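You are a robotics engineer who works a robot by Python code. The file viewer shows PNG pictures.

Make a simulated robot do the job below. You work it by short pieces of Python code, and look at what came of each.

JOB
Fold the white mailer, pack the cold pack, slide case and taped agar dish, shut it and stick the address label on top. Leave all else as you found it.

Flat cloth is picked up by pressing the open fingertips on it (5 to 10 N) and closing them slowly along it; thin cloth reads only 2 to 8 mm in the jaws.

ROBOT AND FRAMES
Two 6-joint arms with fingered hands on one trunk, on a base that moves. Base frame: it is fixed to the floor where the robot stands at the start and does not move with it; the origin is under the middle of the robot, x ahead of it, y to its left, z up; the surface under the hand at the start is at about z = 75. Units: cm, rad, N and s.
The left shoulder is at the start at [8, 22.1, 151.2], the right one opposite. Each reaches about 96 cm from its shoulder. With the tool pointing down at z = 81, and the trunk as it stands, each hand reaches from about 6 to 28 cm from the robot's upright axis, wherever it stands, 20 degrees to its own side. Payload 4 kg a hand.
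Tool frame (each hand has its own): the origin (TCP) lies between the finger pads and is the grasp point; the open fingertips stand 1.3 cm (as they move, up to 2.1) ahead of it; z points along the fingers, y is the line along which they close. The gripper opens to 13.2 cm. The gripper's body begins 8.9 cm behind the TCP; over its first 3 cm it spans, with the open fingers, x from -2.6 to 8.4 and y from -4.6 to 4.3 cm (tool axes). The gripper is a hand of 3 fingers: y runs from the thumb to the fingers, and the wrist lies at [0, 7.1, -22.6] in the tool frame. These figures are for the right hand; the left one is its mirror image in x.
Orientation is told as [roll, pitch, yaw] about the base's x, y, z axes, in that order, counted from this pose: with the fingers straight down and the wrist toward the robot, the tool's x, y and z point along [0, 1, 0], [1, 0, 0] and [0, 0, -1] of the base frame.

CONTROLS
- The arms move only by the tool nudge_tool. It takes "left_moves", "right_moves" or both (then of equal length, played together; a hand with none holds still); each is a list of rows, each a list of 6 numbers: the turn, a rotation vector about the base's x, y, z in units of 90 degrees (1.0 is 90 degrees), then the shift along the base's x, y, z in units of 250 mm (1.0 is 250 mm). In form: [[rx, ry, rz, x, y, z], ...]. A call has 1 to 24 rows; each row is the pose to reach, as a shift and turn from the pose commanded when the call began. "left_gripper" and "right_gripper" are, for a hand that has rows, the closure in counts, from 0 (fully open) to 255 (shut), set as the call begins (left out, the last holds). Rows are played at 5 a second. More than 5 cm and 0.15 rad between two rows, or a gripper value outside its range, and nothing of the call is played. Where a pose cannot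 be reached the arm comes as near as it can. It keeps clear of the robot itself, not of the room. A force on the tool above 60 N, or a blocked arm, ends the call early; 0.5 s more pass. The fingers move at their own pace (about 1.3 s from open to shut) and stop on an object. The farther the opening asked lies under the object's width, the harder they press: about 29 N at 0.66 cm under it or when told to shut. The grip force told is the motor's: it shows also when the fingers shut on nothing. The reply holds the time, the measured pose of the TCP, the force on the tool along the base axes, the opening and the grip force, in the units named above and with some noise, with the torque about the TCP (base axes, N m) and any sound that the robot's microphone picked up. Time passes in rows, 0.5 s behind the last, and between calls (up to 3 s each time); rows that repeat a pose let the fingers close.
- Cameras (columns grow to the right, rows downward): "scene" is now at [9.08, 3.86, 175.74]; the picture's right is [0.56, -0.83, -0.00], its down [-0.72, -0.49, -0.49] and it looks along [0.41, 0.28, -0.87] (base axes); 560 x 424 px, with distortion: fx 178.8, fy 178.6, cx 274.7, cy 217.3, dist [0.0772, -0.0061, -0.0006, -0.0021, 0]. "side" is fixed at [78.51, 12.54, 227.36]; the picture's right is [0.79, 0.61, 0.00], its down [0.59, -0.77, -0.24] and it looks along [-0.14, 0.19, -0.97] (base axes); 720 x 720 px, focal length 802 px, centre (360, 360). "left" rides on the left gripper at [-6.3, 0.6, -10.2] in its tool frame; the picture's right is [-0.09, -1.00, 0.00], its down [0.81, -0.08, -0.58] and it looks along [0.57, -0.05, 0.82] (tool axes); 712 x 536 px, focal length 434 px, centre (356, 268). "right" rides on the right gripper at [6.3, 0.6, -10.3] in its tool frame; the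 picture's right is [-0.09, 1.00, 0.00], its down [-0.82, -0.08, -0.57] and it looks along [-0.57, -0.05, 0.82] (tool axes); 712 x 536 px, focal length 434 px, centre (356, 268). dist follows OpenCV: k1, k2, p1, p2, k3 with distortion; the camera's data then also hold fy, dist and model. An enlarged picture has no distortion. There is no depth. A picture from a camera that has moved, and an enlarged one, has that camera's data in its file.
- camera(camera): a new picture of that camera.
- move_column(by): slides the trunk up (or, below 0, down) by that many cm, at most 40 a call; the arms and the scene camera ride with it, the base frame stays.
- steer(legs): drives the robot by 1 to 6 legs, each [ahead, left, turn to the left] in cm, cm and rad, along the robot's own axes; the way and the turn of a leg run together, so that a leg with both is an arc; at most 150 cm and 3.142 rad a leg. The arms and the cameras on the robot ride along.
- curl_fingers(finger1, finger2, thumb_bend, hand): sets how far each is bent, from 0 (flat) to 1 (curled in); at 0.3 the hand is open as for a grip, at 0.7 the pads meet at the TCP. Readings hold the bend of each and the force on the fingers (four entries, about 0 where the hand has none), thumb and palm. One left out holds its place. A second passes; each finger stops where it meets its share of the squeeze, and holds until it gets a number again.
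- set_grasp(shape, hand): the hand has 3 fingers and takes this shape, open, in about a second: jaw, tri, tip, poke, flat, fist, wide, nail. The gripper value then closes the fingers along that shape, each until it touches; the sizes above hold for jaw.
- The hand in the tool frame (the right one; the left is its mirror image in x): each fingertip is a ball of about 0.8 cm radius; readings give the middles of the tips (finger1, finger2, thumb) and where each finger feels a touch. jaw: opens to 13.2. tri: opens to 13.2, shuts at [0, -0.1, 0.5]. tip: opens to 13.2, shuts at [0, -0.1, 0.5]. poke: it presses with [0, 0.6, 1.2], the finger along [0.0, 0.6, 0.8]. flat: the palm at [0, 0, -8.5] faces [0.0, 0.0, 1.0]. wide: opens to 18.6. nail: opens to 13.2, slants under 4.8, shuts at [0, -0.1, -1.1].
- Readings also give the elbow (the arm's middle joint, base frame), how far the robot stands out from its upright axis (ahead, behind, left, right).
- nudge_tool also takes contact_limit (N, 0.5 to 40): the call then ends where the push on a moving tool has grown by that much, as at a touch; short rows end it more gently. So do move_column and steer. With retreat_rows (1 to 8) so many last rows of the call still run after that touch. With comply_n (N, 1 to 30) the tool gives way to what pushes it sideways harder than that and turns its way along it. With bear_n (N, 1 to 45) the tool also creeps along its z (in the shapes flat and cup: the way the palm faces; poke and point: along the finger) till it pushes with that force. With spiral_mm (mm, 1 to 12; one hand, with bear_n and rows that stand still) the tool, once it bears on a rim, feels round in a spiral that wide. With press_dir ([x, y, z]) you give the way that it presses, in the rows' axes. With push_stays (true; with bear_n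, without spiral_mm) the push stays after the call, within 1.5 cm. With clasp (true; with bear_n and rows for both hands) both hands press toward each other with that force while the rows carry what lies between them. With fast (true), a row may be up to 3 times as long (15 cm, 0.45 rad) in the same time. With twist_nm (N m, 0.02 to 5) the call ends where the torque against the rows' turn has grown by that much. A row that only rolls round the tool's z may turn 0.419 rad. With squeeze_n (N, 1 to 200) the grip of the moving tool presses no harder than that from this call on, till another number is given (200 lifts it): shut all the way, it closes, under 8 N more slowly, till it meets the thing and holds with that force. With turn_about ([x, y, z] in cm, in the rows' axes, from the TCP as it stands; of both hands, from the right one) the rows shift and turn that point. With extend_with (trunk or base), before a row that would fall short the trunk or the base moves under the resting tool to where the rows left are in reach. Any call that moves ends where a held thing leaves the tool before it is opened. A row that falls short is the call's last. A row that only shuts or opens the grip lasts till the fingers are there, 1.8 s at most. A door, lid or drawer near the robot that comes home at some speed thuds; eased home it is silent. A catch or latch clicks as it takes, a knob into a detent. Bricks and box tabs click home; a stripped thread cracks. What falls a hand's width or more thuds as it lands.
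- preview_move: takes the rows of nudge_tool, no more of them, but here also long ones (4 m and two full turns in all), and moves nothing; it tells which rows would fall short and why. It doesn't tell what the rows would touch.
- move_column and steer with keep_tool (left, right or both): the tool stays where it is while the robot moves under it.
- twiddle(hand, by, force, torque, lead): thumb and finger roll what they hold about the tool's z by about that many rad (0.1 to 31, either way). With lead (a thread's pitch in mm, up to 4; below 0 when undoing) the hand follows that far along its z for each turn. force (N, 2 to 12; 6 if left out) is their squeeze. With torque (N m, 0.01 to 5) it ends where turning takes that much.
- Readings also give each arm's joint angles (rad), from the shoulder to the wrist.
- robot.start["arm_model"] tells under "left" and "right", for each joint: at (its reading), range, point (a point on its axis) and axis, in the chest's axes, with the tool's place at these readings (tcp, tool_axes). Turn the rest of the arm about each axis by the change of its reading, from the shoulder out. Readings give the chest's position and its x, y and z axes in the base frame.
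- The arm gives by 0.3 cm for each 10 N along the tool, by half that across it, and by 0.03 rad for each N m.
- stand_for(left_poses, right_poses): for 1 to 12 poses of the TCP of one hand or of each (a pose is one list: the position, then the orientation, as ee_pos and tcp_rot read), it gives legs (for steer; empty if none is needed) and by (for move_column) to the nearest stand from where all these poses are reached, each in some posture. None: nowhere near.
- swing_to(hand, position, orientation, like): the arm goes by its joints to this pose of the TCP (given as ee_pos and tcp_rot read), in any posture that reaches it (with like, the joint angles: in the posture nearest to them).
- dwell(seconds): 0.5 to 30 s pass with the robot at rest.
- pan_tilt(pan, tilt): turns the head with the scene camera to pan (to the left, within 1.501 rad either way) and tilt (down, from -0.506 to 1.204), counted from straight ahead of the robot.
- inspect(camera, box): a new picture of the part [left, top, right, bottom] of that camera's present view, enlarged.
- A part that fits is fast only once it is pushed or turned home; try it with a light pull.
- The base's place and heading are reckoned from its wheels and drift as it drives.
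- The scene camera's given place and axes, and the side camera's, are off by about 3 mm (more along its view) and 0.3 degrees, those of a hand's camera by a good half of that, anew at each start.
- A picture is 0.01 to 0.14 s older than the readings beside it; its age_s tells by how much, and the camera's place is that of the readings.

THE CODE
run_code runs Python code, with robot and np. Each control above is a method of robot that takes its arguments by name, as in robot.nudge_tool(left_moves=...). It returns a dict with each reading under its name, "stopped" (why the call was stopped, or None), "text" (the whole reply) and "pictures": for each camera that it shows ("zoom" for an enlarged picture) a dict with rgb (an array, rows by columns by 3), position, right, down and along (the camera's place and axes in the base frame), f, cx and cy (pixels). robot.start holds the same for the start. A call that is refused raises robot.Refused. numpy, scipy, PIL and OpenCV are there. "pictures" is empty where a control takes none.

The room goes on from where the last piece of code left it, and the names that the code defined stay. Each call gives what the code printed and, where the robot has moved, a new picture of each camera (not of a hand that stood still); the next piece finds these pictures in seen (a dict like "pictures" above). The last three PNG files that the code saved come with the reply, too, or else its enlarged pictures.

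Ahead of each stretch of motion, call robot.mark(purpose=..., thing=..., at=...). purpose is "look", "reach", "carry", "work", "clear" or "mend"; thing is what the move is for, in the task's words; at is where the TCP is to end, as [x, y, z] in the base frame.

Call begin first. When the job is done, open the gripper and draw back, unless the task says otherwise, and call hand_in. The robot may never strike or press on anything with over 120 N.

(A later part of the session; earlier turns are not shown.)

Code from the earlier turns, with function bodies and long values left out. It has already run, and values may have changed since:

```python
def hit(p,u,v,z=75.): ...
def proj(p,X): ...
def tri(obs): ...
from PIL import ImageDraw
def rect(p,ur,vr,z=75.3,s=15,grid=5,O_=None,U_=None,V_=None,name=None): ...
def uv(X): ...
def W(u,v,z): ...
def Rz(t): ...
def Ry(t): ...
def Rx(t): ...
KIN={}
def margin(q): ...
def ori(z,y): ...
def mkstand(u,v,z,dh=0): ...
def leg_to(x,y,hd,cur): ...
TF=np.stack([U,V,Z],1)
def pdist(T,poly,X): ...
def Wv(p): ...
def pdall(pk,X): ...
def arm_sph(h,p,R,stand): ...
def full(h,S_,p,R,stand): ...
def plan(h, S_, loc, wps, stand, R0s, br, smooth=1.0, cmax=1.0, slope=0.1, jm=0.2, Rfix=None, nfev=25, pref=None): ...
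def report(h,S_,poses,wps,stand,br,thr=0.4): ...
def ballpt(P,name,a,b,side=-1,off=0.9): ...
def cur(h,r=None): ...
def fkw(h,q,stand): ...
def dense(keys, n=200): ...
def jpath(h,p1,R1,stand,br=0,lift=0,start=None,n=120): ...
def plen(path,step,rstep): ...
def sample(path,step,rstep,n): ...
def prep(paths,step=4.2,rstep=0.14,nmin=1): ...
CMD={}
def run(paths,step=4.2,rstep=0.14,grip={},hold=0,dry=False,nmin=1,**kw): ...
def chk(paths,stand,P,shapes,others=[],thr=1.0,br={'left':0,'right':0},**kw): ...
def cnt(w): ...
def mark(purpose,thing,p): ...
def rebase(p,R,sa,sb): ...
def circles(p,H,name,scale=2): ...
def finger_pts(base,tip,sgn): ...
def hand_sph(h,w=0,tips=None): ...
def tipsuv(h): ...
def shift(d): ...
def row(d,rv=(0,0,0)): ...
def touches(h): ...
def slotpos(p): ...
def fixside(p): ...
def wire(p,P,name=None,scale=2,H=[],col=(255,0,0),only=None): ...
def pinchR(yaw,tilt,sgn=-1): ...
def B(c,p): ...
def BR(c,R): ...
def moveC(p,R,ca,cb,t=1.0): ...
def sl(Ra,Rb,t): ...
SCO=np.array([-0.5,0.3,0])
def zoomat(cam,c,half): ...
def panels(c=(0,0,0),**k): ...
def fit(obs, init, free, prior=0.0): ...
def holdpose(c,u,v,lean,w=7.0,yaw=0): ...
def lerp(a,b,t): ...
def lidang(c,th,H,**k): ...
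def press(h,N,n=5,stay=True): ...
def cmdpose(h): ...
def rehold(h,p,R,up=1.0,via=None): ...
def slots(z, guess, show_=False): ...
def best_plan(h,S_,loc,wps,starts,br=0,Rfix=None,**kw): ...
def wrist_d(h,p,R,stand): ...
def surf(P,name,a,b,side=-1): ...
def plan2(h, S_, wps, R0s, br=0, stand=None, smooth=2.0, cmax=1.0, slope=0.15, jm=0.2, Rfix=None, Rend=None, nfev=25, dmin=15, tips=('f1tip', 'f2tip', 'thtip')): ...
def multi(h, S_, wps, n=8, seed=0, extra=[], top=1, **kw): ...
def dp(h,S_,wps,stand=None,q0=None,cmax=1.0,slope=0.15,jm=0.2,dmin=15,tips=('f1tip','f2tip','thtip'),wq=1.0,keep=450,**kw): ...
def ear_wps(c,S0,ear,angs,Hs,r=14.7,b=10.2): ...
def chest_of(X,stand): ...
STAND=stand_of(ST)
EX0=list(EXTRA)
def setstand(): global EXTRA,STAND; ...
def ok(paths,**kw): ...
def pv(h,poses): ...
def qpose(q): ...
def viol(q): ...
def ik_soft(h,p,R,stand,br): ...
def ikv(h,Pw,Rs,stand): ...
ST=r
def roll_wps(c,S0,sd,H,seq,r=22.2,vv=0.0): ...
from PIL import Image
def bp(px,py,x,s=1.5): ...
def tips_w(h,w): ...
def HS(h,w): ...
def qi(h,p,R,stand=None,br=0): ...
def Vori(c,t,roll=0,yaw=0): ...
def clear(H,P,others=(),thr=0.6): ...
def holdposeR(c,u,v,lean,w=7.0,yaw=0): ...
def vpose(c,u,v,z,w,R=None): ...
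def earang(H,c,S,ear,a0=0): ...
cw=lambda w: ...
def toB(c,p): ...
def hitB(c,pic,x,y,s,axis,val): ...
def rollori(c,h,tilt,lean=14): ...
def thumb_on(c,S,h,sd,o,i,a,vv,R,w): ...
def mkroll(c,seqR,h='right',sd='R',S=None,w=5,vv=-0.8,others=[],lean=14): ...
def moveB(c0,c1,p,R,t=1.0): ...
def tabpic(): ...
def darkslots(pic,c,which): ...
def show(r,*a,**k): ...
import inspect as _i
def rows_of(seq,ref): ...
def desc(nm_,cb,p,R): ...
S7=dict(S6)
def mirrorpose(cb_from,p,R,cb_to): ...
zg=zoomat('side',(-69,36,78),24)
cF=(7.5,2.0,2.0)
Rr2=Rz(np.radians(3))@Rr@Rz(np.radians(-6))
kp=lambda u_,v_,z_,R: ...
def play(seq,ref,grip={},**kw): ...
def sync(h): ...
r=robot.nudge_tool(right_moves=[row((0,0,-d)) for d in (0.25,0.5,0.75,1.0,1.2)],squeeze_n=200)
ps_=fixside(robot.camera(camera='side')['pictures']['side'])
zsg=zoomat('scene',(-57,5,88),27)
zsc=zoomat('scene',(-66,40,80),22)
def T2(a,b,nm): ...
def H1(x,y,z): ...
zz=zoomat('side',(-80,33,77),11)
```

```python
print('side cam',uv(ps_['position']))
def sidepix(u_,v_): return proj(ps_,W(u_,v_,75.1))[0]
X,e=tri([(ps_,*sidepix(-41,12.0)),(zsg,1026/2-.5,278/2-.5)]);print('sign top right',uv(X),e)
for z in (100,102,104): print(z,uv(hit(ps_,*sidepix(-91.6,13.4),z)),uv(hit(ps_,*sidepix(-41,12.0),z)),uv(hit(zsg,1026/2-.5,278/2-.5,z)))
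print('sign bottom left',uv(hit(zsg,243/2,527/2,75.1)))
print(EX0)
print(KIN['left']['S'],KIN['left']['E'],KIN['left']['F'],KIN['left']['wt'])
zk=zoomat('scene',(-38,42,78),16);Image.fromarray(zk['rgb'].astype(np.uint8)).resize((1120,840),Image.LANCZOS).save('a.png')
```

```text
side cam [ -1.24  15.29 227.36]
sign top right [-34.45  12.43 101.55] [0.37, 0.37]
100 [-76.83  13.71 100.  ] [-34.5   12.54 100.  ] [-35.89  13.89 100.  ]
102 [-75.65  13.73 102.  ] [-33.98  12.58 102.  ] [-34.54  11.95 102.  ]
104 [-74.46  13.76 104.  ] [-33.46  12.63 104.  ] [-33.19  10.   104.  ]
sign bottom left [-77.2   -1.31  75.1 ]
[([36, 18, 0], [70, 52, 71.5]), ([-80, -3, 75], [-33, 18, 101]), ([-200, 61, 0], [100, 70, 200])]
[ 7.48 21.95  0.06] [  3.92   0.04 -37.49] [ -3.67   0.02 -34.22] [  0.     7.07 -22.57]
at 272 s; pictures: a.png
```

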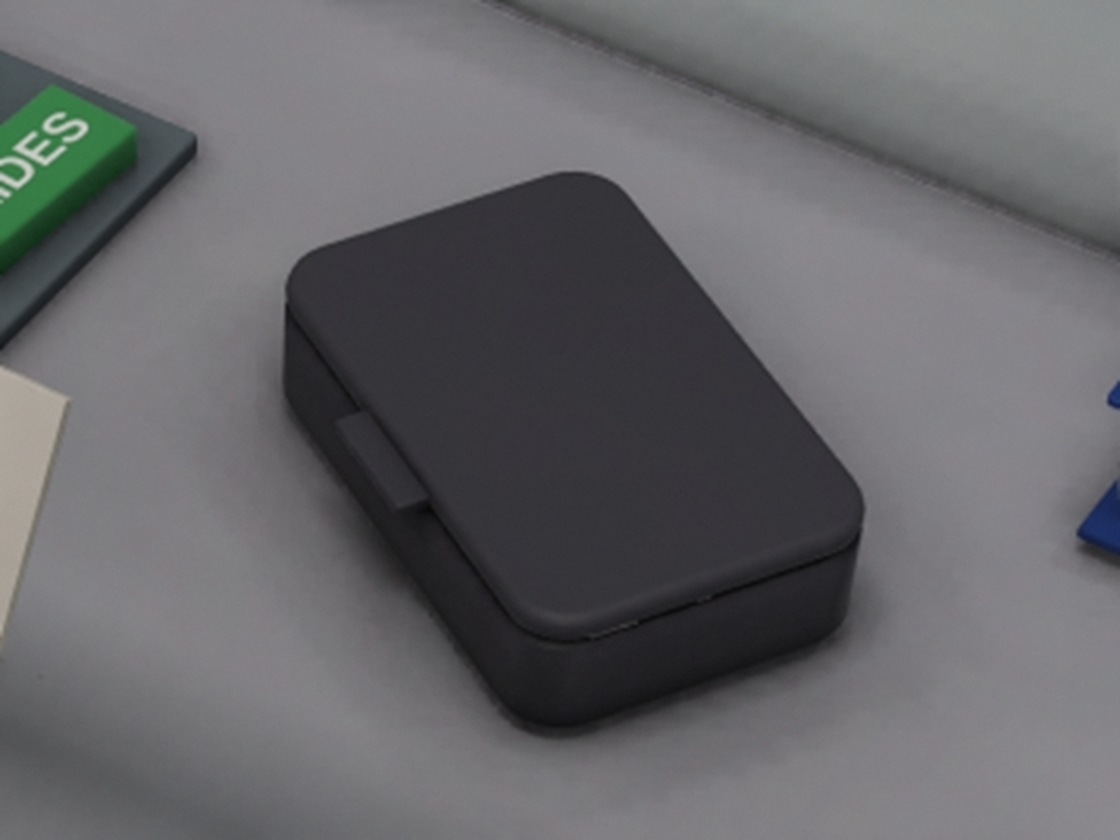

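```python
def obox(X,cen,yaw,half):
    Y=(X-np.array(cen))@Rz(np.radians(yaw));d=np.abs(Y)-np.array(half);return np.linalg.norm(np.maximum(d,0),axis=1)+np.minimum(d.max(1),0)
a_=np.array([-77.2,-1.3,75.1]);ex=np.array([42.5,-1.2,0]);ex/=np.linalg.norm(ex);ey=np.array([-76.0,13.7,101.5])-a_;ey-=ex*(ey@ex);Ls=np.linalg.norm(ey);ey/=Ls
Tsg=np.eye(4);Tsg[:3,:3]=np.stack([ex,ey,np.cross(ex,ey)],1);Tsg[:3,3]=a_;Psg=np.array([(0,0),(42.8,0),(42.8,Ls),(0,Ls)])
OB={'block':((-68.1,35.55,79.1),10.6,(5.85,5.35,3.8)),'label':((-69.0,38.4,83.0),10,(3.8,5.65,0.05)),'bar':((-69.6,41.3,82.7),10,(5.1,0.45,0.12)),'case':((-37.8,42.5,77.8),-31,(8.8,6,2.8)),'rack':((-14.5,54.5,81),0,(11,5.7,6)),
 'signfoot':((-55.5,10,80),-1.6,(21.3,7.5,5)),'mat':((-69.8,35.5,75.1),0,(15,14.4,0.35)),'pack':((-80.3,36.8,76.3),9.7,(2.55,5.35,0.85)),'slide':((-57.8,43.6,76.1),-4.3,(1.6,4.2,0.65)),'wall':((-50,66,100),0,(150,5,100))}
DISH=np.array([-81.0,27.2,76.2])
def obst(H,thr=1.5,skip=()):
    nm,X,rad=H;res={}
    def rec(o,d):
        if o in skip: return
        for i in np.where(d<thr)[0]:
            key=nm[i]+'-'+o;res[key]=round(min(res.get(key,9),float(d[i])),1)
    rec('sign',pdist(Tsg,Psg,X)-rad-0.2)
    for o,b in OB.items(): rec(o,obox(X,*b)-rad)
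    dr=np.hypot(X[:,0]-DISH[0],X[:,1]-DISH[1])-2.85;dz=np.abs(X[:,2]-DISH[2])-0.8
    rec('dish',np.hypot(np.maximum(dr,0),np.maximum(dz,0))+np.minimum(np.maximum(dr,dz),0)-rad)
    return res
def full2(h,S_,p,R,stand):
    nm,X,rad=full(h,S_,p,R,stand);q,D,el=ik_soft(h,Wv(p),R,stand,0);k_=KIN[h]
    sh=uv(Rz(stand[2])@k_['S']+np.array([stand[0],stand[1],stand[3]]));el=uv(el)
    return nm+['uarm']*2,np.vstack([X,el+(sh-el)*0.25,el+(sh-el)*0.5]),np.r_[rad,6.5,6.5]
def downori(yaw_y,lean):  # left hand: y along table azimuth yaw_y (deg from +u), body leaning to the camera side
    y=np.array([np.cos(np.radians(yaw_y)),np.sin(np.radians(yaw_y)),0]);x=np.cross(y,[0,0,-1.]);l=np.radians(lean)
    return ori(np.array([0,0,-1.])*np.cos(l)+x*np.sin(l),y)
def azori(az,tilt,ysign=None,y=None): # pointing along azimuth az, tilt below level; y level to the left (+1) or right (-1) of it, or 'up'
    a,t=np.radians([az,tilt]);z=np.array([np.cos(a)*np.cos(t),np.sin(a)*np.cos(t),-np.sin(t)])
    return ori(z,(0,0,1) if ysign=='up' else (0,0,-1) if ysign=='down' else ysign*np.array([-np.sin(a),np.cos(a),0]))
def tasks(cb):
    yb=cb[2];Bz=lambda u_,v_,z_:B(cb,(u_,v_,75.25+z_))
    return [('pack','left',np.array([-79.7,36.8,76.5]),downori(105,10),12.5),('slide+','left',np.array([-57.8,43.6,76.5]),downori(85.7,10),10),('slide-','left',np.array([-57.8,43.6,76.5]),downori(265.7,10),10),
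     ('dish','left',np.array([-81,27.2,76.5]),downori(90,0),8),('dish2','left',np.array([-81,27.2,76.5]),downori(270,14),8),
     ('labelR','left',np.array([-67.6,43.5,83.2]),azori(183,14,'up'),3),('labelL','left',np.array([-72.2,42.5,83.2]),azori(22,14,'up'),3),
     ('rear','left',Bz(0,3.4,1.2),downori(yb,10),12),('front','left',Bz(0,-2.6,1.2),downori(yb,0),7),('front2','left',Bz(0,-2.6,1.2),downori(yb+180,14),7),
     ('fL0','left',Bz(-13.7,7.3,14.3),azori(yb+25,30,1),1),('fL1','left',Bz(-7.8,3.6,14.3),azori(yb+78,30,1),1),
     ('fR0','right',Bz(13.7,7.3,14.3),azori(yb+155,30,-1),1),('fR1','right',Bz(7.8,3.6,14.3),azori(yb+102,30,-1),1),
     ('tk0','left',Bz(0,8,24),azori(yb+90,65,'up'),1),('tk1','left',Bz(0,6.5,18),azori(yb+90,25,'up'),1),
     ('tin','left',Bz(0,-6.5,9),azori(yb+70,35,1),1),('hold','right',Bz(6.5,0,3),azori(yb+165,35,-1),14),
     ('lab','left',Bz(-2.6,-4.5,10.5),azori(yb+5,40,'up'),1)]
def evalstand(su,sv,dh,cz,dist,lat=0,verbose=True):
    st=mkstand(su,sv,cz,np.radians(dh));a=np.radians(dh);hv=np.array([-np.sin(a),np.cos(a)]);lv=np.array([-hv[1],hv[0]])
    cb=(*(np.array([su,sv])+dist*hv+lat*lv),dh+3);print('stand',su,sv,dh,cz,'box',np.array(cb))
    for nm_,h,p,R,w_ in tasks(cb):
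        H=full2(h,HS(h,w_),p,R,st);o={k_:v for k_,v in obst(H,3).items() if any(s in k_ for s in ('arm','wrist','flange','sign','case'))}
        print('  %-7s'%nm_,qi(h,p,R,st),o)
    return st,cb
st,cb=evalstand(-41,-25,-48,142,52,2)
```

```text
stand -41 -25 -48 142 box [ -3.69  11.28 -45.  ]
  pack    q [ 1.36  0.61  0.63 -0.31 -1.89 -0.19] m 0.12 D 71 wd 56 {}
  slide+  q [ 0.9   0.53  0.77 -0.24 -1.97 -0.09] m 0.03 D 69 wd 54 {}
  slide-  q [ 1.13  0.12  1.36  0.47 -0.9   2.66] m 0.34 D 61 wd 42 {'arm-sign': -2.5}
  dish    q [ 1.52  0.32  1.1  -0.46 -1.96 -0.74] m 0.04 D 65 wd 49 {'arm-sign': -1.3}
  dish2   q [ 1.83  0.16  1.31  0.73 -1.29  2.09] m 0.04 D 62 wd 43 {'arm-sign': -3.4}
  labelR  q [ 0.78  0.34  0.96 -0.63 -1.42  1.81] m 0.59 D 67 wd 48 {'arm-sign': -0.2}
  labelL  q [ 1.65  0.71  0.35  0.57 -1.39 -2.2 ] m 0.05 D 73 wd 56 {}
  rear    q [-0.55  0.44  0.92 -0.66 -1.66 -0.86] m 0.35 D 68 wd 52 {}
  front   q [-0.57  0.37  1.03 -0.57 -1.81 -0.97] m 0.19 D 66 wd 50 {}
  front2  q [-0.26  0.32  1.08  0.75 -1.42  1.85] m 0.59 D 65 wd 49 {'arm-sign': 2.6}
  fL0     q [ 0.3   0.36  1.1   1.06 -2.05 -0.  ] m -0.04 D 65 wd 50 {'arm-sign': 0.3}
  fL1     q [-0.07 -0.23  1.79  1.08 -0.93  0.67] m 0.77 D 51 wd 30 {'wrist-sign': 1.3, 'arm-sign': -2.1}
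  fR0     q [ 0.19  0.44  0.98  1.04 -2.03 -0.04] m -0.02 D 67 wd 53 {}
  fR1     q [-0.15 -0.17  1.74  1.08 -0.95  0.66] m 0.82 D 52 wd 32 {}
  tk0     q [-0.38  0.48  1.55  0.14 -2.27  0.51] m -0.26 D 57 wd 53 {}
  tk1     q [-0.55  0.03  1.77 -0.24 -1.45  0.59] m 0.56 D 51 wd 39 {}
  tin     q [-0.35 -0.36  1.79  1.06 -0.78  0.7 ] m 0.77 D 51 wd 24 {'wrist-sign': 1.2, 'arm-sign': 2.6}
  hold    q [ 0.04  0.42  0.71  0.86 -1.86 -0.28] m 0.14 D 70 wd 48 {}
  lab     q [-0.13  0.    1.71  0.17 -1.66 -1.28] m 0.34 D 53 wd 38 {'arm-sign': 1.9}
at 272 s; pictures: none, as the robot has not moved
```

```python
def tiltori(R,ax,deg): return R@(Rx if ax=='x' else Ry)(np.radians(deg))
def cand(cb):
    yb=cb[2];Bz=lambda u_,v_,z_:B(cb,(u_,v_,75.25+z_));L='left';Rr_='right'
    P1={'pack':[(L,(-79.7,36.8,76.5),downori(105,l)) for l in (10,16)],
        'slide':[(L,(-57.8,43.6,76.5),downori(a,l)) for a in (85.7,265.7) for l in (10,18)],
        'dish':[(L,(-81,27.2,76.5),downori(a,l)) for a in (60,90,120,150,180,210) for l in (0,14)],
        'rear':[(L,Bz(0,3.4,1.2),downori(yb,l)) for l in (10,16)],
        'front':[(L,Bz(0,-2.6,1.2),downori(yb,l)) for l in (0,14)]}
    P2={'fL0':[(L,Bz(-13.7,7.3,14.3),azori(yb+a,t,1)) for a in (25,35) for t in (15,30)],'fL1':[(L,Bz(-7.8,3.6,14.3),azori(yb+78,t,1)) for t in (15,30,40)],
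        'fR0':[(Rr_,Bz(13.7,7.3,14.3),azori(yb+180-a,t,-1)) for a in (25,35) for t in (15,30)],'fR1':[(Rr_,Bz(7.8,3.6,14.3),azori(yb+102,t,-1)) for t in (15,30,40)],
        'tk0':[(L,Bz(0,8,24),azori(yb+90,t,'up')) for t in (45,52)],
        'tin':[(L,Bz(0,-6.5,9),azori(yb+a,t,s)) for a in (70,90) for t in (35,50) for s in (1,-1,'up')],
        'hold':[(Rr_,Bz(6.5,0,3),azori(yb+165,t,-1)) for t in (28,35)]}
    P3={'label':[(L,(-67.6,43.5,83.2),azori(a,t,'up')) for a in (178,188) for t in (12,20)]+[(L,(-72.2,42.5,83.2),azori(a,14,'up')) for a in (12,24)],
        'lab':[(L,Bz(-2.6,-4.5,10.5),azori(yb+5,45,'up'))]}
    return P1,P2,P3
def pscore(h,p,R,st):
    p=np.array(p);q,D,el=ik_soft(h,Wv(p),R,st,0);el=uv(el);wr=p+TF.T@R@np.array([0,7.1,-22.6])
    X=np.array([wr+(el-wr)*t for t in (0,0.25,0.5,0.75,1.0)]);d=(pdist(Tsg,Psg,X)-np.array([5.8,4.3,4.3,5.5,6.5])).min()
    return min(margin(q)/0.2,(71.3-D)/1.5,d/2.5,1.5)
def score(x,verbose=False):
    su,sv,dh,z1_,z2_,z3_,bu,bv,by=x;tot=[]
    for Pn_,cz in zip(cand((bu,bv,by)),(z1_,z2_,z3_)):
        st=mkstand(su,sv,cz,np.radians(dh))
        for nm_,cs in Pn_.items():
            s=[pscore(*c_,st) for c_ in cs];j=int(np.argmax(s));tot.append(s[j])
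            if verbose: print(nm_,j,round(s[j],2),qi(*cs[j],st))
    tot=np.array(tot);return -np.log(np.exp(-4*tot).sum())/4
from scipy.optimize import differential_evolution as de
import time;t0=time.time()
o=de(lambda x:-score([x[0],x[1],x[2],x[3],x[3],x[3],x[4],x[5],x[6]]),[(-52,-25),(-34,-20),(-55,-10),(138,156),(-12,10),(3,22),(-55,0)],popsize=6,maxiter=22,seed=1,polish=False)
x=o.x;print(x,-o.fun,time.time()-t0);score([x[0],x[1],x[2],x[3],x[3],x[3],x[4],x[5],x[6]],True)
```

```text
[-45.17 -20.78 -43.66 148.03  -9.93  14.53 -54.57] 0.1507581823200934 47.075225591659546
pack 0 0.74 q [ 1.22  0.47  0.67 -0.26 -1.81 -0.1 ] m 0.20 D 70 wd 50
slide 0 0.39 q [ 0.71  0.51  0.6  -0.15 -1.81  0.06] m 0.19 D 71 wd 51
dish 11 0.74 q [ 1.63  0.25  1.    0.58 -1.71  1.26] m 0.23 D 67 wd 44
rear 1 1.2 q [-0.66  0.41  0.75 -0.75 -1.37 -0.76] m 0.45 D 69 wd 48
front 0 1.5 q [-0.65  0.4   0.8  -0.61 -1.56 -0.98] m 0.45 D 69 wd 49
fL0 3 0.64 q [ 0.19  0.49  0.7   0.98 -1.88 -0.23] m 0.13 D 70 wd 52
fL1 2 0.6 q [-0.08 -0.09  1.58  1.05 -1.17  0.64] m 0.84 D 56 wd 34
fR0 3 1.25 q [ 0.32  0.08  1.3   1.12 -1.76  0.06] m 0.25 D 62 wd 40
fR1 0 1.5 q [-0.23 -0.3   1.5   1.82 -0.52 -0.22] m 0.85 D 58 wd 23
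tk0 0 0.89 q [-0.52  0.22  1.69 -0.03 -1.83  0.32] m 0.18 D 53 wd 45
tin 1 1.5 q [-0.84 -0.29  1.55 -1.22 -1.02 -0.33] m 0.87 D 57 wd 25
hold 1 1.28 q [ 0.13  0.24  0.76  0.93 -1.68 -0.29] m 0.32 D 69 wd 40
label 0 1.5 q [ 0.56  0.31  0.8  -0.68 -1.3   1.99] m 0.50 D 69 wd 44
lab 0 1.18 q [-0.22  0.07  1.49  0.08 -1.55 -1.46] m 0.46 D 58 wd 41
at 272 s; pictures: none, as the robot has not moved
```

```python
from scipy.optimize import minimize
f_=lambda x:-score([x[0],x[1],x[2],x[3],x[3],x[3],x[4],x[5],x[6]])+max(x[1]+20.0,0)**2+0.0003*(x[6]-x[2]+5)**2
o=minimize(f_,x,method='Nelder-Mead',options=dict(maxfev=700,initial_simplex=np.vstack([x,x+np.diag([2,-1,5,2,3,3,6])])))
x=o.x;print(x,-o.fun);score([x[0],x[1],x[2],x[3],x[3],x[3],x[4],x[5],x[6]],True)
```

```text
[-44.55 -19.99 -44.96 148.19  -8.03  14.11 -56.46] 0.26557866084810977
pack 0 0.87 q [ 1.27  0.45  0.7  -0.28 -1.81 -0.13] m 0.20 D 70 wd 49
slide 0 0.82 q [ 0.76  0.45  0.69 -0.17 -1.84  0.03] m 0.16 D 70 wd 50
dish 11 0.89 q [ 1.69  0.26  0.98  0.57 -1.72  1.22] m 0.18 D 67 wd 45
rear 1 0.96 q [-0.67  0.43  0.71 -0.76 -1.36 -0.75] m 0.41 D 70 wd 49
front 1 1.5 q [-0.72  0.24  1.   -0.71 -1.48 -0.81] m 0.52 D 67 wd 44
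fL0 3 0.71 q [ 0.17  0.51  0.67  0.98 -1.87 -0.24] m 0.14 D 70 wd 52
fL1 2 0.58 q [-0.1  -0.08  1.57  1.05 -1.16  0.64] m 0.85 D 56 wd 35
fR0 3 1.24 q [ 0.33  0.08  1.29  1.12 -1.76  0.06] m 0.25 D 62 wd 40
fR1 0 1.5 q [-0.21 -0.3   1.5   1.82 -0.52 -0.23] m 0.85 D 58 wd 23
tk0 0 0.93 q [-0.53  0.23  1.67 -0.03 -1.82  0.32] m 0.19 D 54 wd 46
tin 1 1.5 q [-0.85 -0.27  1.54 -1.22 -1.02 -0.33] m 0.88 D 57 wd 25
hold 1 1.24 q [ 0.14  0.24  0.76  0.93 -1.68 -0.3 ] m 0.32 D 69 wd 40
label 0 1.5 q [ 0.6   0.26  0.86 -0.68 -1.3   1.97] m 0.56 D 68 wd 43
lab 0 1.24 q [-0.23  0.08  1.47  0.08 -1.54 -1.46] m 0.47 D 58 wd 41
at 272 s; pictures: none, as the robot has not moved
```

```python
STG=mkstand(-44.5,-20.5,148,np.radians(-45));cbT=(-8,14,-55)
Rw=azori(cbT[2]+145,30,-1);pw=B(cbT,(13.7,7.3,75.25+14.3))-TF.T@Rw[:,2]*9+np.array([0,0,2.])
pW,RW_=rebase(pw,Rw,STG,STAND);print(pW,qi('right',pW,RW_))
pR0=np.array([-3.22,0.45,83.0]);RR0=Rr2
k1=[(pR0,RR0),(pR0+np.array([0,0,1.4]),RR0),(pR0+np.array([0.6,-0.2,2.6]),RR0),(pR0+np.array([4.2,-0.9,3.4]),RR0),(pR0+np.array([9,-1.4,5.4]),RR0)]
jp=jpath('right',pW,RW_,STAND,lift=3,start=k1[-1])
pathR=dense(k1+[jp[i] for i in (20,40,60,80,100,119)])
PF=panels(cF,**S7);HLp=full('left',HS('left',1.0),*cur('left'),STAND)
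chk({'right':pathR},STAND,PF,{'right':HS('right',7.35)},[HLp],1.0,step=2)
print(ok({'right':pathR}))
seq=run({'right':pathR},dry=True,step=3)
for p,R in seq['right']: print(p,(TF.T@R)[:,2],(TF.T@R)[:,1],qi('right',p,R))
```

```text
[34.46 -8.46 88.06] q [ 0.5  -0.01  1.59  1.14 -2.03  0.17] m -0.02 D 56 wd 38
n 27 margin {'right': -0.02} maxdq {'right': 0.16} {'r:f1-front': (0.4, 0), 'r:f1tip-front': (0.5, 11), 'r:f1-eFL': (0.1, 0), 'r:f1tip-eFL': (-0.3, 0), 'r:f1-oL': (0.1, 0), 'r:f1tip-oL': (-0.7, 0), 'r:f1-sL': (-0.4, 0), 'r:f1tip-sL': (-0.7, 0), 'r:f1-iL': (-0.4, 0), 'r:f1tip-iL': (-0.3, 0), 'r:f2-other': (-0.5, 1), 'r:f2tip-other': (-0.5, 2), 'r:f1-other': (0.8, 1), 'r:f1tip-other': (0.8, 2), 'r:f1tip-eFR': (0.9, 11), 'r:f1-oR': (0.9, 11), 'r:f1tip-oR': (0.4, 12), 'r:f1-sR': (1.0, 11), 'r:f1tip-sR': (0.4, 12), 'r:f1-iR': (1.0, 11), 'r:f1tip-iR': (0.6, 11)}
right hand would fall short: row 23 (row 23: joint 5 at its end (1 is at the shoulder); short by 0.5 cm and 0.035 rad; the last pose is in reach with the trunk moved by 5.0 cm; with extend_with the robot looks for a place from which the rows are in reach)
right fingertips at the last pose, as now bent (base frame): [[95.8, -29.4, 88.8], [95.8, -30.5, 86.7], [86.7, -30.5, 87.8]]
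False
rows 25
[-3.18  0.44 84.58] [-0.94  0.02 -0.34] [ 0.05 -0.98 -0.18] q [-0.37  0.31  0.93  1.85 -0.53  2.37] m 0.63 D 67 wd 46
[-1.06 -0.1  86.04] [-0.94  0.02 -0.34] [ 0.05 -0.98 -0.18] q [-0.33  0.25  1.07  1.71 -0.55  2.52] m 0.48 D 66 wd 45
[ 1.7  -0.54 86.66] [-0.94  0.02 -0.34] [ 0.05 -0.98 -0.18] q [-0.27  0.2   1.15  1.63 -0.6   2.6 ] m 0.41 D 64 wd 44
[ 4.27 -0.79 87.91] [-0.94  0.02 -0.34] [ 0.05 -0.98 -0.18] q [-0.21  0.17  1.24  1.55 -0.66  2.68] m 0.32 D 63 wd 43
[ 6.79 -1.11 88.35] [-0.93  0.01 -0.37] [ 0.08 -0.97 -0.22] q [-0.16  0.14  1.29  1.5  -0.73  2.67] m 0.33 D 62 wd 43
[ 8.6  -1.46 87.97] [-0.89  0.   -0.45] [ 0.15 -0.94 -0.3 ] q [-0.12  0.13  1.32  1.48 -0.8   2.57] m 0.43 D 61 wd 42
[10.06 -1.78 87.41] [-0.86  0.01 -0.52] [ 0.22 -0.9  -0.38] q [-0.1   0.13  1.35  1.45 -0.86  2.47] m 0.54 D 61 wd 42
[11.56 -2.02 86.92] [-0.81  0.02 -0.58] [ 0.29 -0.85 -0.44] q [-0.07  0.12  1.38  1.43 -0.91  2.36] m 0.64 D 60 wd 42
[13.34 -2.18 86.6 ] [-0.77  0.04 -0.64] [ 0.37 -0.78 -0.5 ] q [-0.04  0.11  1.4   1.41 -0.98  2.25] m 0.75 D 60 wd 42
[15.19 -2.29 86.3 ] [-0.73  0.06 -0.69] [ 0.45 -0.71 -0.54] q [-0.01  0.1   1.42  1.4  -1.04  2.14] m 0.86 D 59 wd 42
[17.04 -2.39 86.07] [-0.68  0.1  -0.73] [ 0.52 -0.63 -0.57] q [ 0.03  0.09  1.45  1.38 -1.11  2.02] m 0.90 D 59 wd 41
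[18.85 -2.47 85.96] [-0.63  0.14 -0.76] [ 0.6  -0.54 -0.59] q [ 0.06  0.08  1.48  1.36 -1.18  1.91] m 0.83 D 58 wd 41
[20.65 -2.52 85.89] [-0.59  0.18 -0.78] [ 0.66 -0.44 -0.6 ] q [ 0.09  0.08  1.49  1.35 -1.24  1.79] m 0.76 D 58 wd 41
[22.42 -2.57 85.84] [-0.56  0.23 -0.8 ] [ 0.72 -0.34 -0.6 ] q [ 0.13  0.07  1.51  1.33 -1.31  1.67] m 0.69 D 57 wd 41
[24.1  -2.64 85.82] [-0.52  0.28 -0.81] [ 0.78 -0.23 -0.58] q [ 0.16  0.06  1.53  1.32 -1.38  1.54] m 0.63 D 57 wd 41
[25.68 -2.76 85.86] [-0.49  0.33 -0.8 ] [ 0.82 -0.12 -0.56] q [ 0.19  0.06  1.54  1.31 -1.45  1.41] m 0.56 D 57 wd 40
[27.19 -2.96 85.98] [-0.48  0.38 -0.79] [ 0.85 -0.01 -0.52] q [ 0.23  0.05  1.55  1.3  -1.52  1.28] m 0.49 D 57 wd 40
[28.59 -3.22 86.14] [-0.46  0.43 -0.77] [ 0.88  0.1  -0.47] q [ 0.26  0.04  1.56  1.28 -1.58  1.15] m 0.42 D 56 wd 40
[29.83 -3.55 86.32] [-0.46  0.48 -0.75] [ 0.89  0.2  -0.41] q [ 0.3   0.03  1.57  1.26 -1.65  1.01] m 0.36 D 56 wd 40
[30.96 -4.06 86.54] [-0.47  0.52 -0.71] [ 0.88  0.31 -0.35] q [ 0.33  0.03  1.58  1.25 -1.72  0.86] m 0.29 D 56 wd 39
[31.98 -4.72 86.81] [-0.48  0.56 -0.67] [ 0.87  0.41 -0.28] q [ 0.37  0.02  1.58  1.23 -1.79  0.72] m 0.22 D 56 wd 39
[32.82 -5.49 87.11] [-0.5   0.59 -0.63] [ 0.84  0.5  -0.2 ] q [ 0.41  0.01  1.59  1.21 -1.85  0.57] m 0.15 D 56 wd 39
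[33.56 -6.5  87.45] [-0.54  0.61 -0.58] [ 0.8   0.58 -0.13] q [ 0.45  0.01  1.58  1.19 -1.92  0.41] m 0.08 D 56 wd 38
[34.18 -7.72 87.83] [-0.58  0.62 -0.53] [ 0.75  0.66 -0.05] q [ 0.48 -0.    1.59  1.16 -1.99  0.26] m 0.01 D 56 wd 38
[34.46 -8.46 88.06] [-0.6   0.63 -0.5 ] [ 0.72  0.69 -0.  ] q [ 0.5  -0.01  1.59  1.14 -2.03  0.17] m -0.02 D 56 wd 38
at 272 s; pictures: scene, side
```

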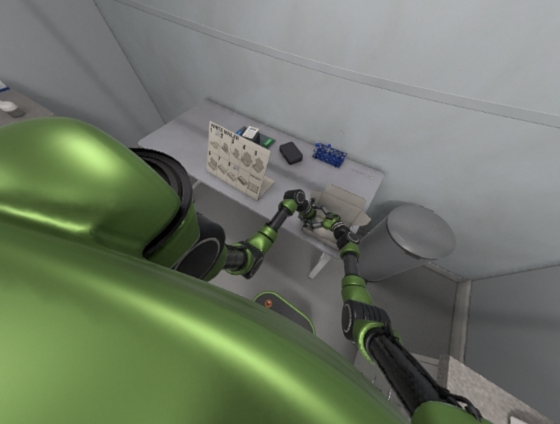

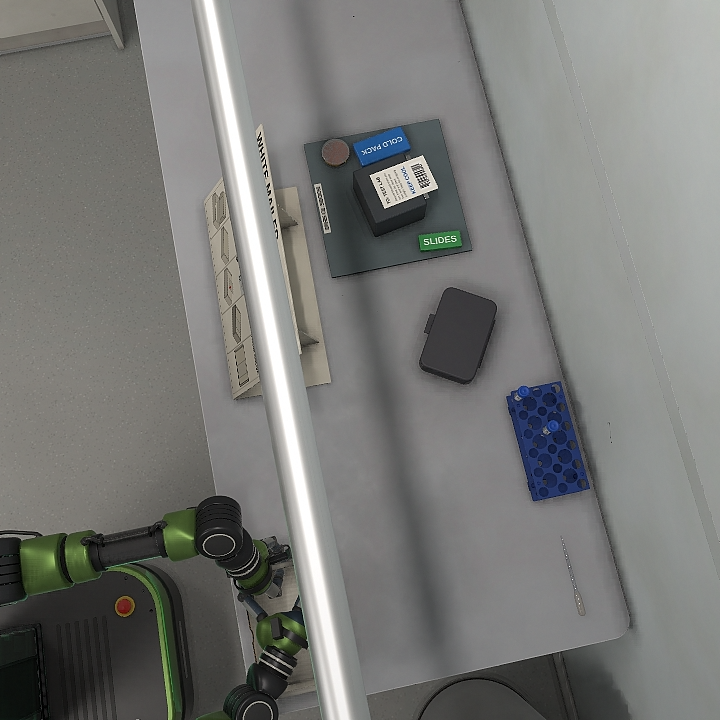

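```python
Rw=azori(cbT[2]+138,24,-1);pw=B(cbT,(13.7,7.3,75.25+14.3))-TF.T@Rw[:,2]*8.5+np.array([0.,0,0])+BR(cbT,np.eye(3))@np.array([0,0,0])
pW,RW_=rebase(pw,Rw,STG,STAND);print(pW,qi('right',pW,RW_),toB(cbT,pw))
jp=jpath('right',pW,RW_,STAND,lift=5.5,start=k1[-1])
pathR=dense(k1+[jp[i] for i in (20,40,60,80,100,119)])
chk({'right':pathR},STAND,PF,{'right':HS('right',7.35)},[HLp],1.0,step=2)
g=ok({'right':pathR});print(g)
if g:
    mark('clear','top of the left inner wall',pW)
    r=robot.nudge_tool(left_moves=[row((0,0,0))]*1,left_gripper=255,squeeze_n=20);show(r)
    r=run({'right':pathR},step=3.0)
    z1=zoomat('scene',(7,2,81),20);Image.fromarray(z1['rgb'].astype(np.uint8)).resize((1120,840),Image.LANCZOS).save('a.png')
```

```text
[33.72 -9.05 85.02] q [ 0.52 -0.09  1.53  1.19 -1.87  0.03] m 0.14 D 57 wd 34 [19.47  2.1  17.76]
n 27 margin {'right': 0.14} maxdq {'right': 0.17} {'r:f1-front': (0.4, 0), 'r:f1tip-front': (0.7, 11), 'r:f1-eFL': (0.1, 0), 'r:f1tip-eFL': (-0.3, 0), 'r:f1-oL': (0.1, 0), 'r:f1tip-oL': (-0.7, 0), 'r:f1-sL': (-0.4, 0), 'r:f1tip-sL': (-0.7, 0), 'r:f1-iL': (-0.4, 0), 'r:f1tip-iL': (-0.3, 0), 'r:f2-other': (-0.5, 1), 'r:f2tip-other': (-0.5, 2), 'r:f1-other': (0.8, 1), 'r:f1tip-other': (0.8, 2), 'r:f1tip-eFR': (1.0, 11), 'r:f1tip-oR': (0.9, 11), 'r:f1tip-sR': (0.9, 11), 'r:f1tip-iR': (0.9, 11), 'r:wrist-X4': (0.6, 26)}
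True
t 272.7 stopped: None | base [41.9, -52.79, 0.839] chest [41.89, -53.23, 140.05]
  left uvz [-3.76  0.52 78.3 ] z [-0.01  0.24 -0.97] y [-1.   -0.04  0.  ] F [-1.13  1.93 -0.4 ] w 0.8 g 20.2 ff [8.6, 8.9, 0.0, 0.1, 16.3, 0.0]
  right uvz [-3.47  0.64 84.08] z [-0.94  0.   -0.33] y [ 0.05 -0.99 -0.14] F [-0.37 -4.01 30.  ] w 7.39 g 0.1 ff [30.3, 0.0, 0.0, 0.0, 0.1, 0.0]
  >> left joints allow a turn about the tool's z of: [4.712, -1.222]
t 275.9 stopped: None | base [41.9, -52.79, 0.839] chest [42.08, -52.91, 140.06]
  left uvz [-3.75  0.57 78.31] z [-0.01  0.24 -0.97] y [-1.   -0.04  0.  ] F [-0.14  0.01 -0.8 ] w 0.79 g 20.3 ff [8.7, 9.5, 0.0, 0.0, 18.2, 0.1]
  right uvz [21.53 -3.24 85.99] z [-0.57  0.22 -0.79] y [ 0.64 -0.47 -0.6 ] F [ 0.97  0.71 -0.5 ] w 7.46 g 0.1 ff [0.1, 0.0, 0.1, 0.1, 0.0, 0.0]
  >> right joints allow a turn about the tool's z of: [0.873, -1.396]
t 278.8 stopped: None | base [41.9, -52.79, 0.839] chest [42.08, -52.96, 140.07]
  left uvz [-3.69  0.5  78.19] z [-0.01  0.24 -0.97] y [-1.   -0.04  0.  ] F [-0.65 -0.16  0.3 ] w 0.79 g 19.5 ff [8.4, 9.8, 0.1, 0.0, 18.4, 0.1]
  right uvz [33.84 -9.12 85.06] z [-0.54  0.73 -0.41] y [ 0.8   0.59 -0.  ] F [-0.13 -0.77  0.2 ] w 7.46 g 0.0 ff [0.0, 0.0, 0.1, 0.0, 0.1, 0.0]
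  >> right joints allow a turn about the tool's z of: [2.618, -2.967]
at 279 s; pictures: scene, right, side, a.png
```

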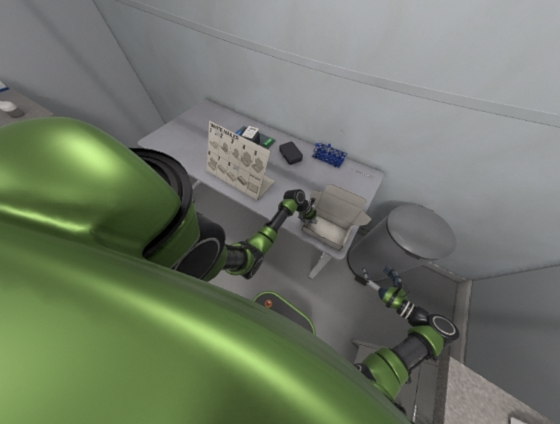

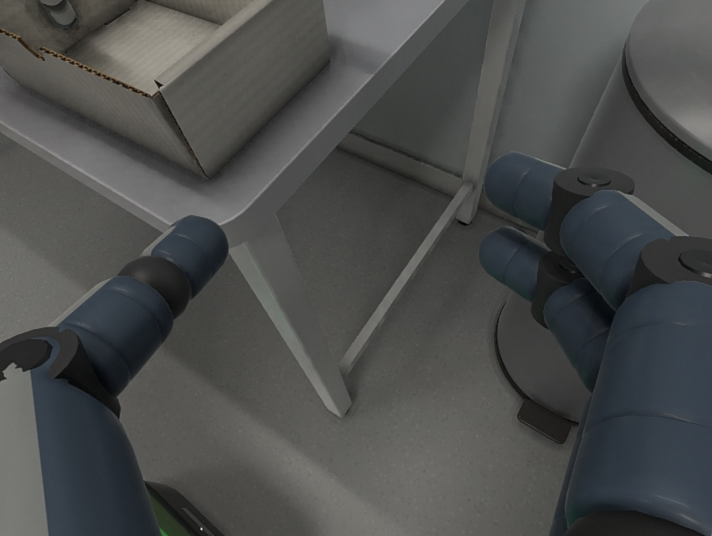

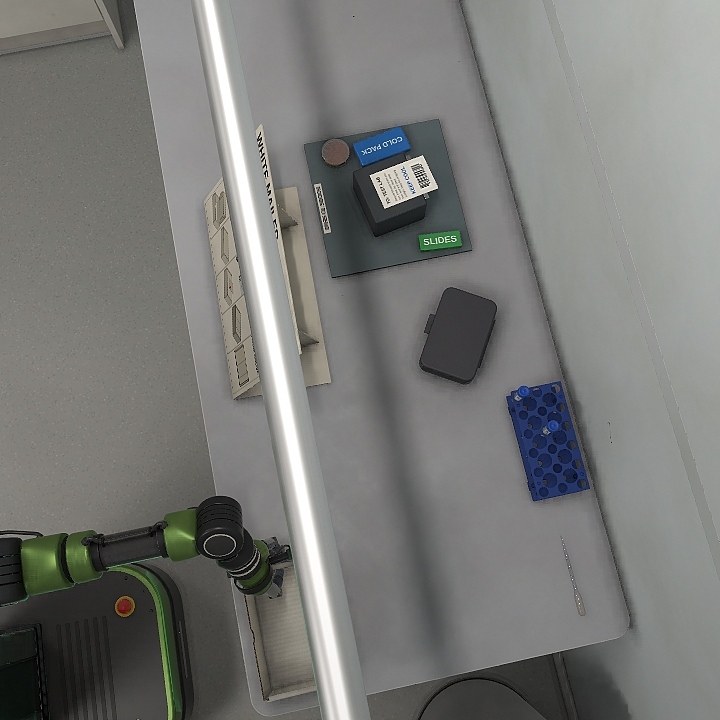

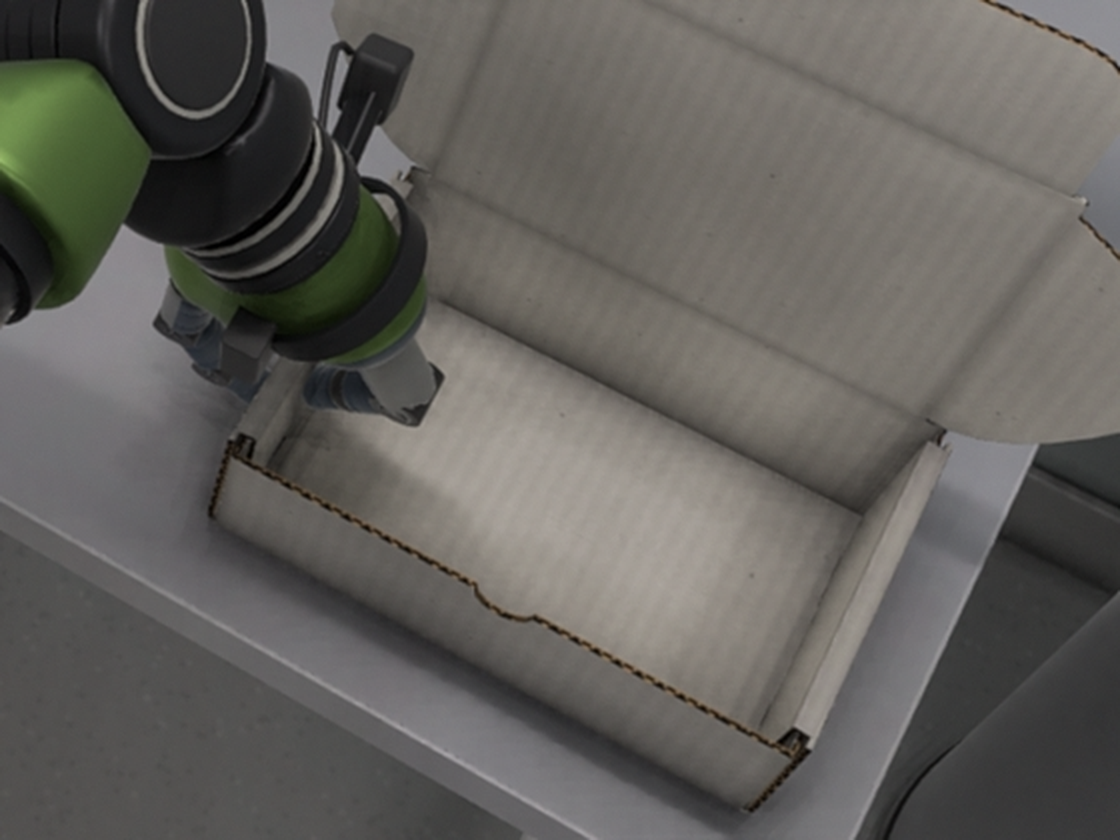

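```python
init=dict(S7);init.update(cu=cF[0],cv=cF[1],cr=cF[2])
obs=[(z1,2,'oL',-10.85,-6.8,212,515),(z1,2,'front',-10.5,-13.1,234,453),(z1,2,'back',-10.5,13.1,412,171),(z1,2,'oR',10.85,-6.8,751,808),(z1,2,'front',10.5,-13.1,797,755),(z1,2,'back',10.5,13.1,940,427),(z1,2,'lid',9.7,26.1,1083,200)]
k,P=fit(obs,init,['cu','cv','cr','front','back','lid']);C9=(k['cu'],k['cv'],k['cr']);S7.update(front=k['front'],back=k['back'],lid=k['lid'])
setstand();print(STAND)
leg=leg_to(STG[0],STG[1],STG[2],(ST['robot x, y, heading']));print(leg)
x0,y0,h0=ST['robot x, y, heading'];s0=(x0,y0,h0,148);pL,RL=cur('left');pR,RR=cur('right');pR=pR+[0,0,8]
for t in np.linspace(0,1,9):
    th=leg[2]*t;d=np.array(leg[:2])*t
    dd=Rz(th/2)[:2,:2]@d*(np.sin(th/2)/(th/2) if abs(th)>1e-6 else 1);xy=np.array([x0,y0])+Rz(h0)[:2,:2]@dd;s1=(xy[0],xy[1],h0+th,148)
    a=rebase(pL,RL,s0,s1);b=rebase(pR,RR,s0,s1);cb_=rebase(np.array([C9[0],C9[1],75]),np.eye(3),s0,s1)[0]
    print(uv([xy[0],xy[1],0])[:2],'box',cb_[:2],round(C9[2]+np.degrees(th)),obst(full2('left',HS('left',1),*a,s1),6),obst(full2('right',HS('right',7),*b,s1),6),b[0])
print(qi('left',pL,RL,s0))
```

```text
{'front': 83.69, 'back': 87.85, 'lid': -3.23, 'eFR': 90.0, 'eBR': 90.0, 'oR': 90.0, 'iR': 180.0, 'eFL': 90.0, 'eBL': 90.0, 'dR': 10.0, 'oL': 90.0, 'iL': 180.0, 'cu': 7.55, 'cv': 1.81, 'cr': 1.17} res [0.05 0.08 0.11 0.06 0.1  0.12 0.07]
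(42.08, -52.96, 0.839, 140.07)
[12.397854934278822, 67.64025791074447, -0.7639508421642438]
[ 11.46 -57.54] box [7.55 1.81] 1 {} {} [33.84 -9.12 93.06]
[  3.13 -55.41] box [4.91 4.05] -4 {} {} [30.03 -9.35 93.06]
[ -4.95 -52.5 ] box [2.48 6.52] -10 {} {} [26.22 -9.21 93.06]
[-12.72 -48.82] box [0.31 9.21] -15 {} {} [22.43 -8.71 93.06]
[-20.1  -44.43] box [-1.6 12.1] -21 {} {} [18.71 -7.85 93.06]
[-27.03 -39.35] box [-3.23 15.16] -26 {'arm-sign': 4.1} {} [15.1  -6.64 93.06]
[-33.45 -33.63] box [-4.55 18.36] -32 {'arm-sign': 1.1} {} [11.61 -5.08 93.06]
[-39.29 -27.33] box [-5.57 21.67] -37 {'arm-sign': 0.9} {} [ 8.28 -3.21 93.06]
[-44.5 -20.5] box [-6.26 25.06] -43 {'arm-sign': 2.8} {} [ 5.15 -1.02 93.06]
q [ 0.02  0.23  1.08  0.76 -1.17  1.26] m 0.78 D 65 wd 44
at 279 s; pictures: none, as the robot has not moved
```

```python
def simlegs(wps_,cz=148):
    c_=tuple(ST['robot x, y, heading']);s0=(*c_,cz);legs=[];m=9
    for w_ in wps_:
        leg=leg_to(w_[0],w_[1],w_[2],c_);legs.append(leg)
        for t in np.linspace(0.1,1,10):
            th=leg[2]*t;d=np.array(leg[:2])*t
            dd=Rz(th/2)[:2,:2]@d*(np.sin(th/2)/(th/2) if abs(th)>1e-6 else 1);xy=np.array(c_[:2])+Rz(c_[2])[:2,:2]@dd;s1=(xy[0],xy[1],c_[2]+th,cz)
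            a=rebase(pL,RL,s0,s1);o_=obst(full2('left',HS('left',1),*a,s1),9);m=min([m]+list(o_.values()))
        cb_=rebase(np.array([C9[0],C9[1],75]),np.eye(3),s0,s1)[0];print('  box',cb_[:2],'leg',np.array(leg),'min',m)
        c_=w_[:3]
    return legs
for wp in ((-24,-24,-38),(-30,-26,-38),(-32,-24,-40),(-28,-28,-30)):
    print(wp);simlegs([mkstand(wp[0],wp[1],148,np.radians(wp[2])),STG])
```

```text
(-24, -24, -38)
  box [ 8.4  25.88] leg [20.03 45.44 -0.64] min 6.3
  box [-6.26 25.06] leg [-10.97  17.68  -0.12] min 2.7
(-30, -26, -38)
  box [ 2.4  23.88] leg [16.07 50.5  -0.64] min 3.7
  box [-6.26 25.06] leg [-5.49 14.51 -0.12] min 2.0
(-32, -24, -40)
  box [ 2.12 24.72] leg [16.4  53.5  -0.68] min 3.1
  box [-6.26 25.06] leg [-5.87 11.58 -0.09] min 2.5
(-28, -28, -30)
  box [-2.86 25.91] leg [18.02 46.44 -0.5 ] min 1.6
  box [-6.26 25.06] leg [-4.11 17.71 -0.26] min 1.0
at 279 s; pictures: none, as the robot has not moved
```

```python
legs=simlegs([mkstand(-26,-23.5,148,np.radians(-40)),STG])
a=rebase(pL,RL,(*ST['robot x, y, heading'],148),STG)
mark('carry','the mailer',a[0])
r=robot.move_column(by=8,keep_tool='left');show(r)
if not r['stopped'] and abs(cur('left')[0][2]-78.2)<0.6:
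    r=robot.steer(legs=legs);show(r)
    CMD.clear();setstand();print(STAND,uv([STAND[0],STAND[1],0]))
```

```text
box [ 8.12 25.22] leg [19.03 47.95 -0.68] min 5.7
  box [-6.26 25.06] leg [-10.29  15.67  -0.09] min 2.7
t 280.9 stopped: None | base [41.9, -52.79, 0.839] chest [42.11, -53.04, 148.03]
  left uvz [-3.68  0.5  78.16] z [-0.01  0.24 -0.97] y [-1.   -0.04  0.  ] F [ 0.13 -0.15  0.6 ] w 0.8 g 20.4 ff [8.6, 9.9, 0.0, 0.1, 18.7, 0.1]
  right uvz [33.75 -9.07 93.03] z [-0.54  0.73 -0.41] y [ 0.8   0.6  -0.01] F [-0.35 -0.82  0.9 ] w 7.46 g 0.1 ff [0.1, 0.0, 0.1, 0.0, 0.0, 0.1]
t 285.8 stopped: None | base [23.9, 12.22, 0.075] chest [24.21, 12.3, 148.07]
  left uvz [-15.39  32.83  78.14] z [ 0.16  0.18 -0.97] y [-0.75  0.66  0.  ] F [-0.12  0.29  0.5 ] w 0.79 g 20.1 ff [8.8, 9.8, 0.1, 0.0, 18.6, 0.0]
  right uvz [ 4.97  0.12 92.96] z [ 0.11  0.91 -0.41] y [ 0.99 -0.12 -0.  ] F [ 0.42 -0.03 -0.3 ] w 7.46 g 0.0 ff [0.0, 0.0, 0.0, 0.0, 0.0, 0.1]
(24.21, 12.3, 0.075, 148.07) [-44.4  -19.73   0.  ]
at 286 s; pictures: scene, right, left, side
```

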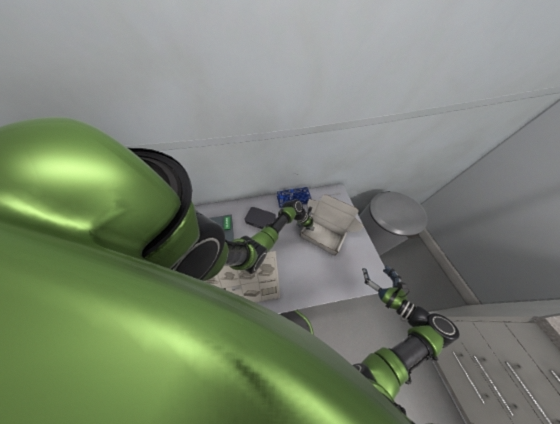

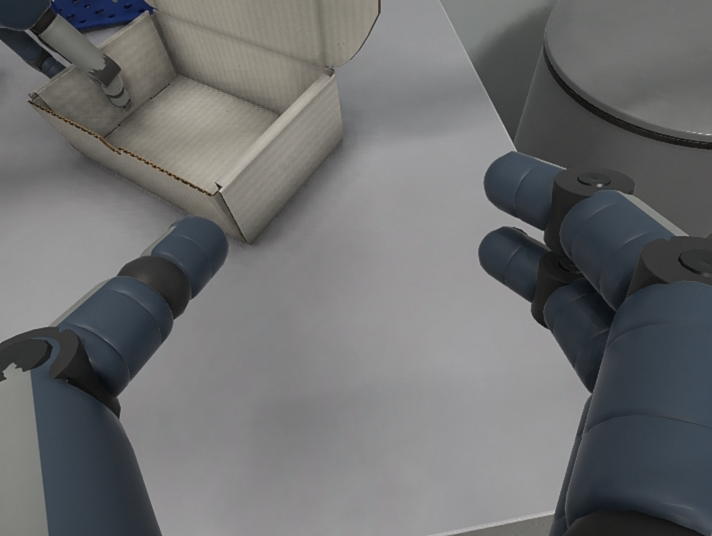

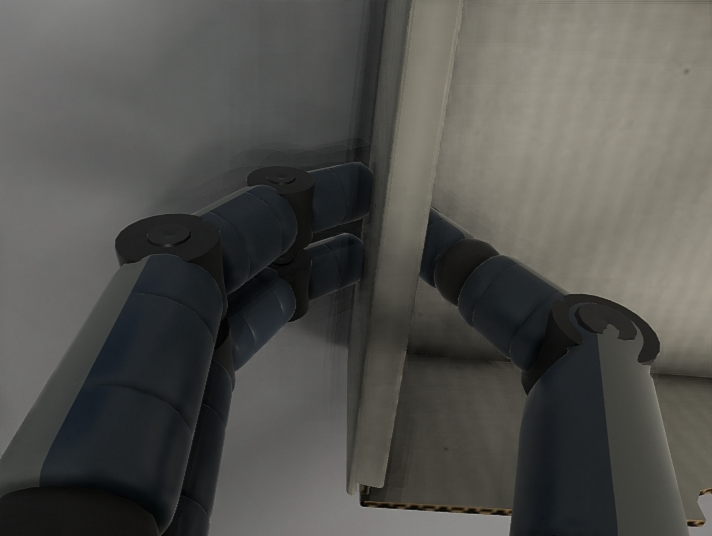

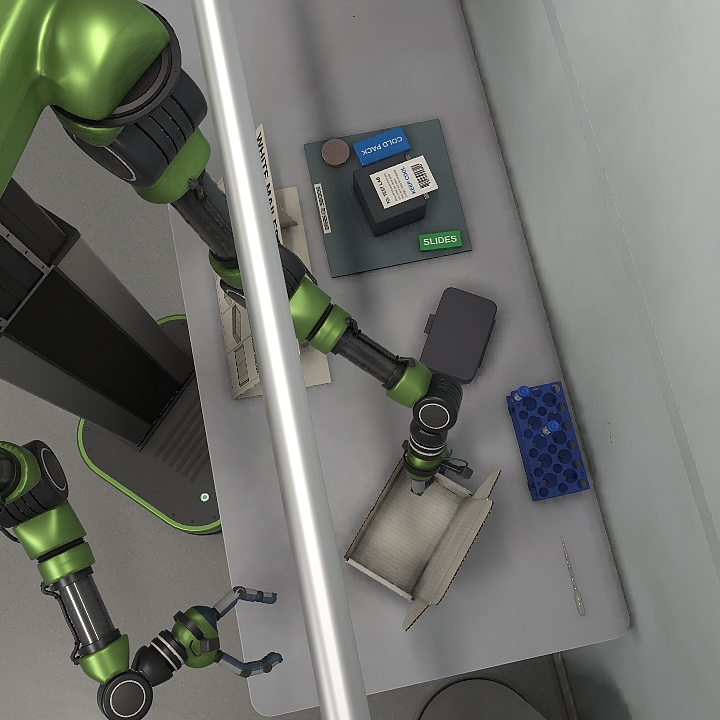

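```python
def marks(pic,pts,name,s=1.5):
    I=Image.fromarray(pic['rgb'].astype(np.uint8));I=I.resize((int(I.width*s),int(I.height*s)),Image.LANCZOS);d=ImageDraw.Draw(I)
    for p in pts:
        x_,y_=(proj(pic,Wv(p))[0]+0.5)*s;d.line([x_-6,y_,x_+6,y_],fill=(255,0,0));d.line([x_,y_-6,x_,y_+6],fill=(255,0,0));print(np.array(p),round(x_),round(y_))
    I.save(name);return I
tR=tipsuv('right');za=zoomat('side',tR.mean(0),10);marks(za,tR,'a.png')
zb=zoomat('scene',(-50,43,77),18);marks(zb,[(-54.75,49.81,75.5),(-54.92,21.01,75.5),H1(668,728,76.7),H1(855,706,76.7),H1(864,772,76.7),H1(678,796,76.7)],'b.png',2)
zc=zoomat('side',(-6,26,80),19);Image.fromarray(zc['rgb'].astype(np.uint8)).resize((1080,1080),Image.LANCZOS).save('c.png')
```

```text
[ 9.52  0.59 93.79] 573 713
[ 9.47 -0.31 91.65] 535 709
[ 0.54  1.11 92.78] 515 207
[-54.75  49.81  75.5 ] 416 295
[-54.92  21.01  75.5 ] 491 1124
[-59.65  39.73  76.7 ] 281 570
[-58.93  48.07  76.7 ] 287 341
[-55.82  47.72  76.7 ] 382 335
[-56.44  39.44  76.7 ] 383 561
at 286 s; pictures: a.png, b.png, c.png
```

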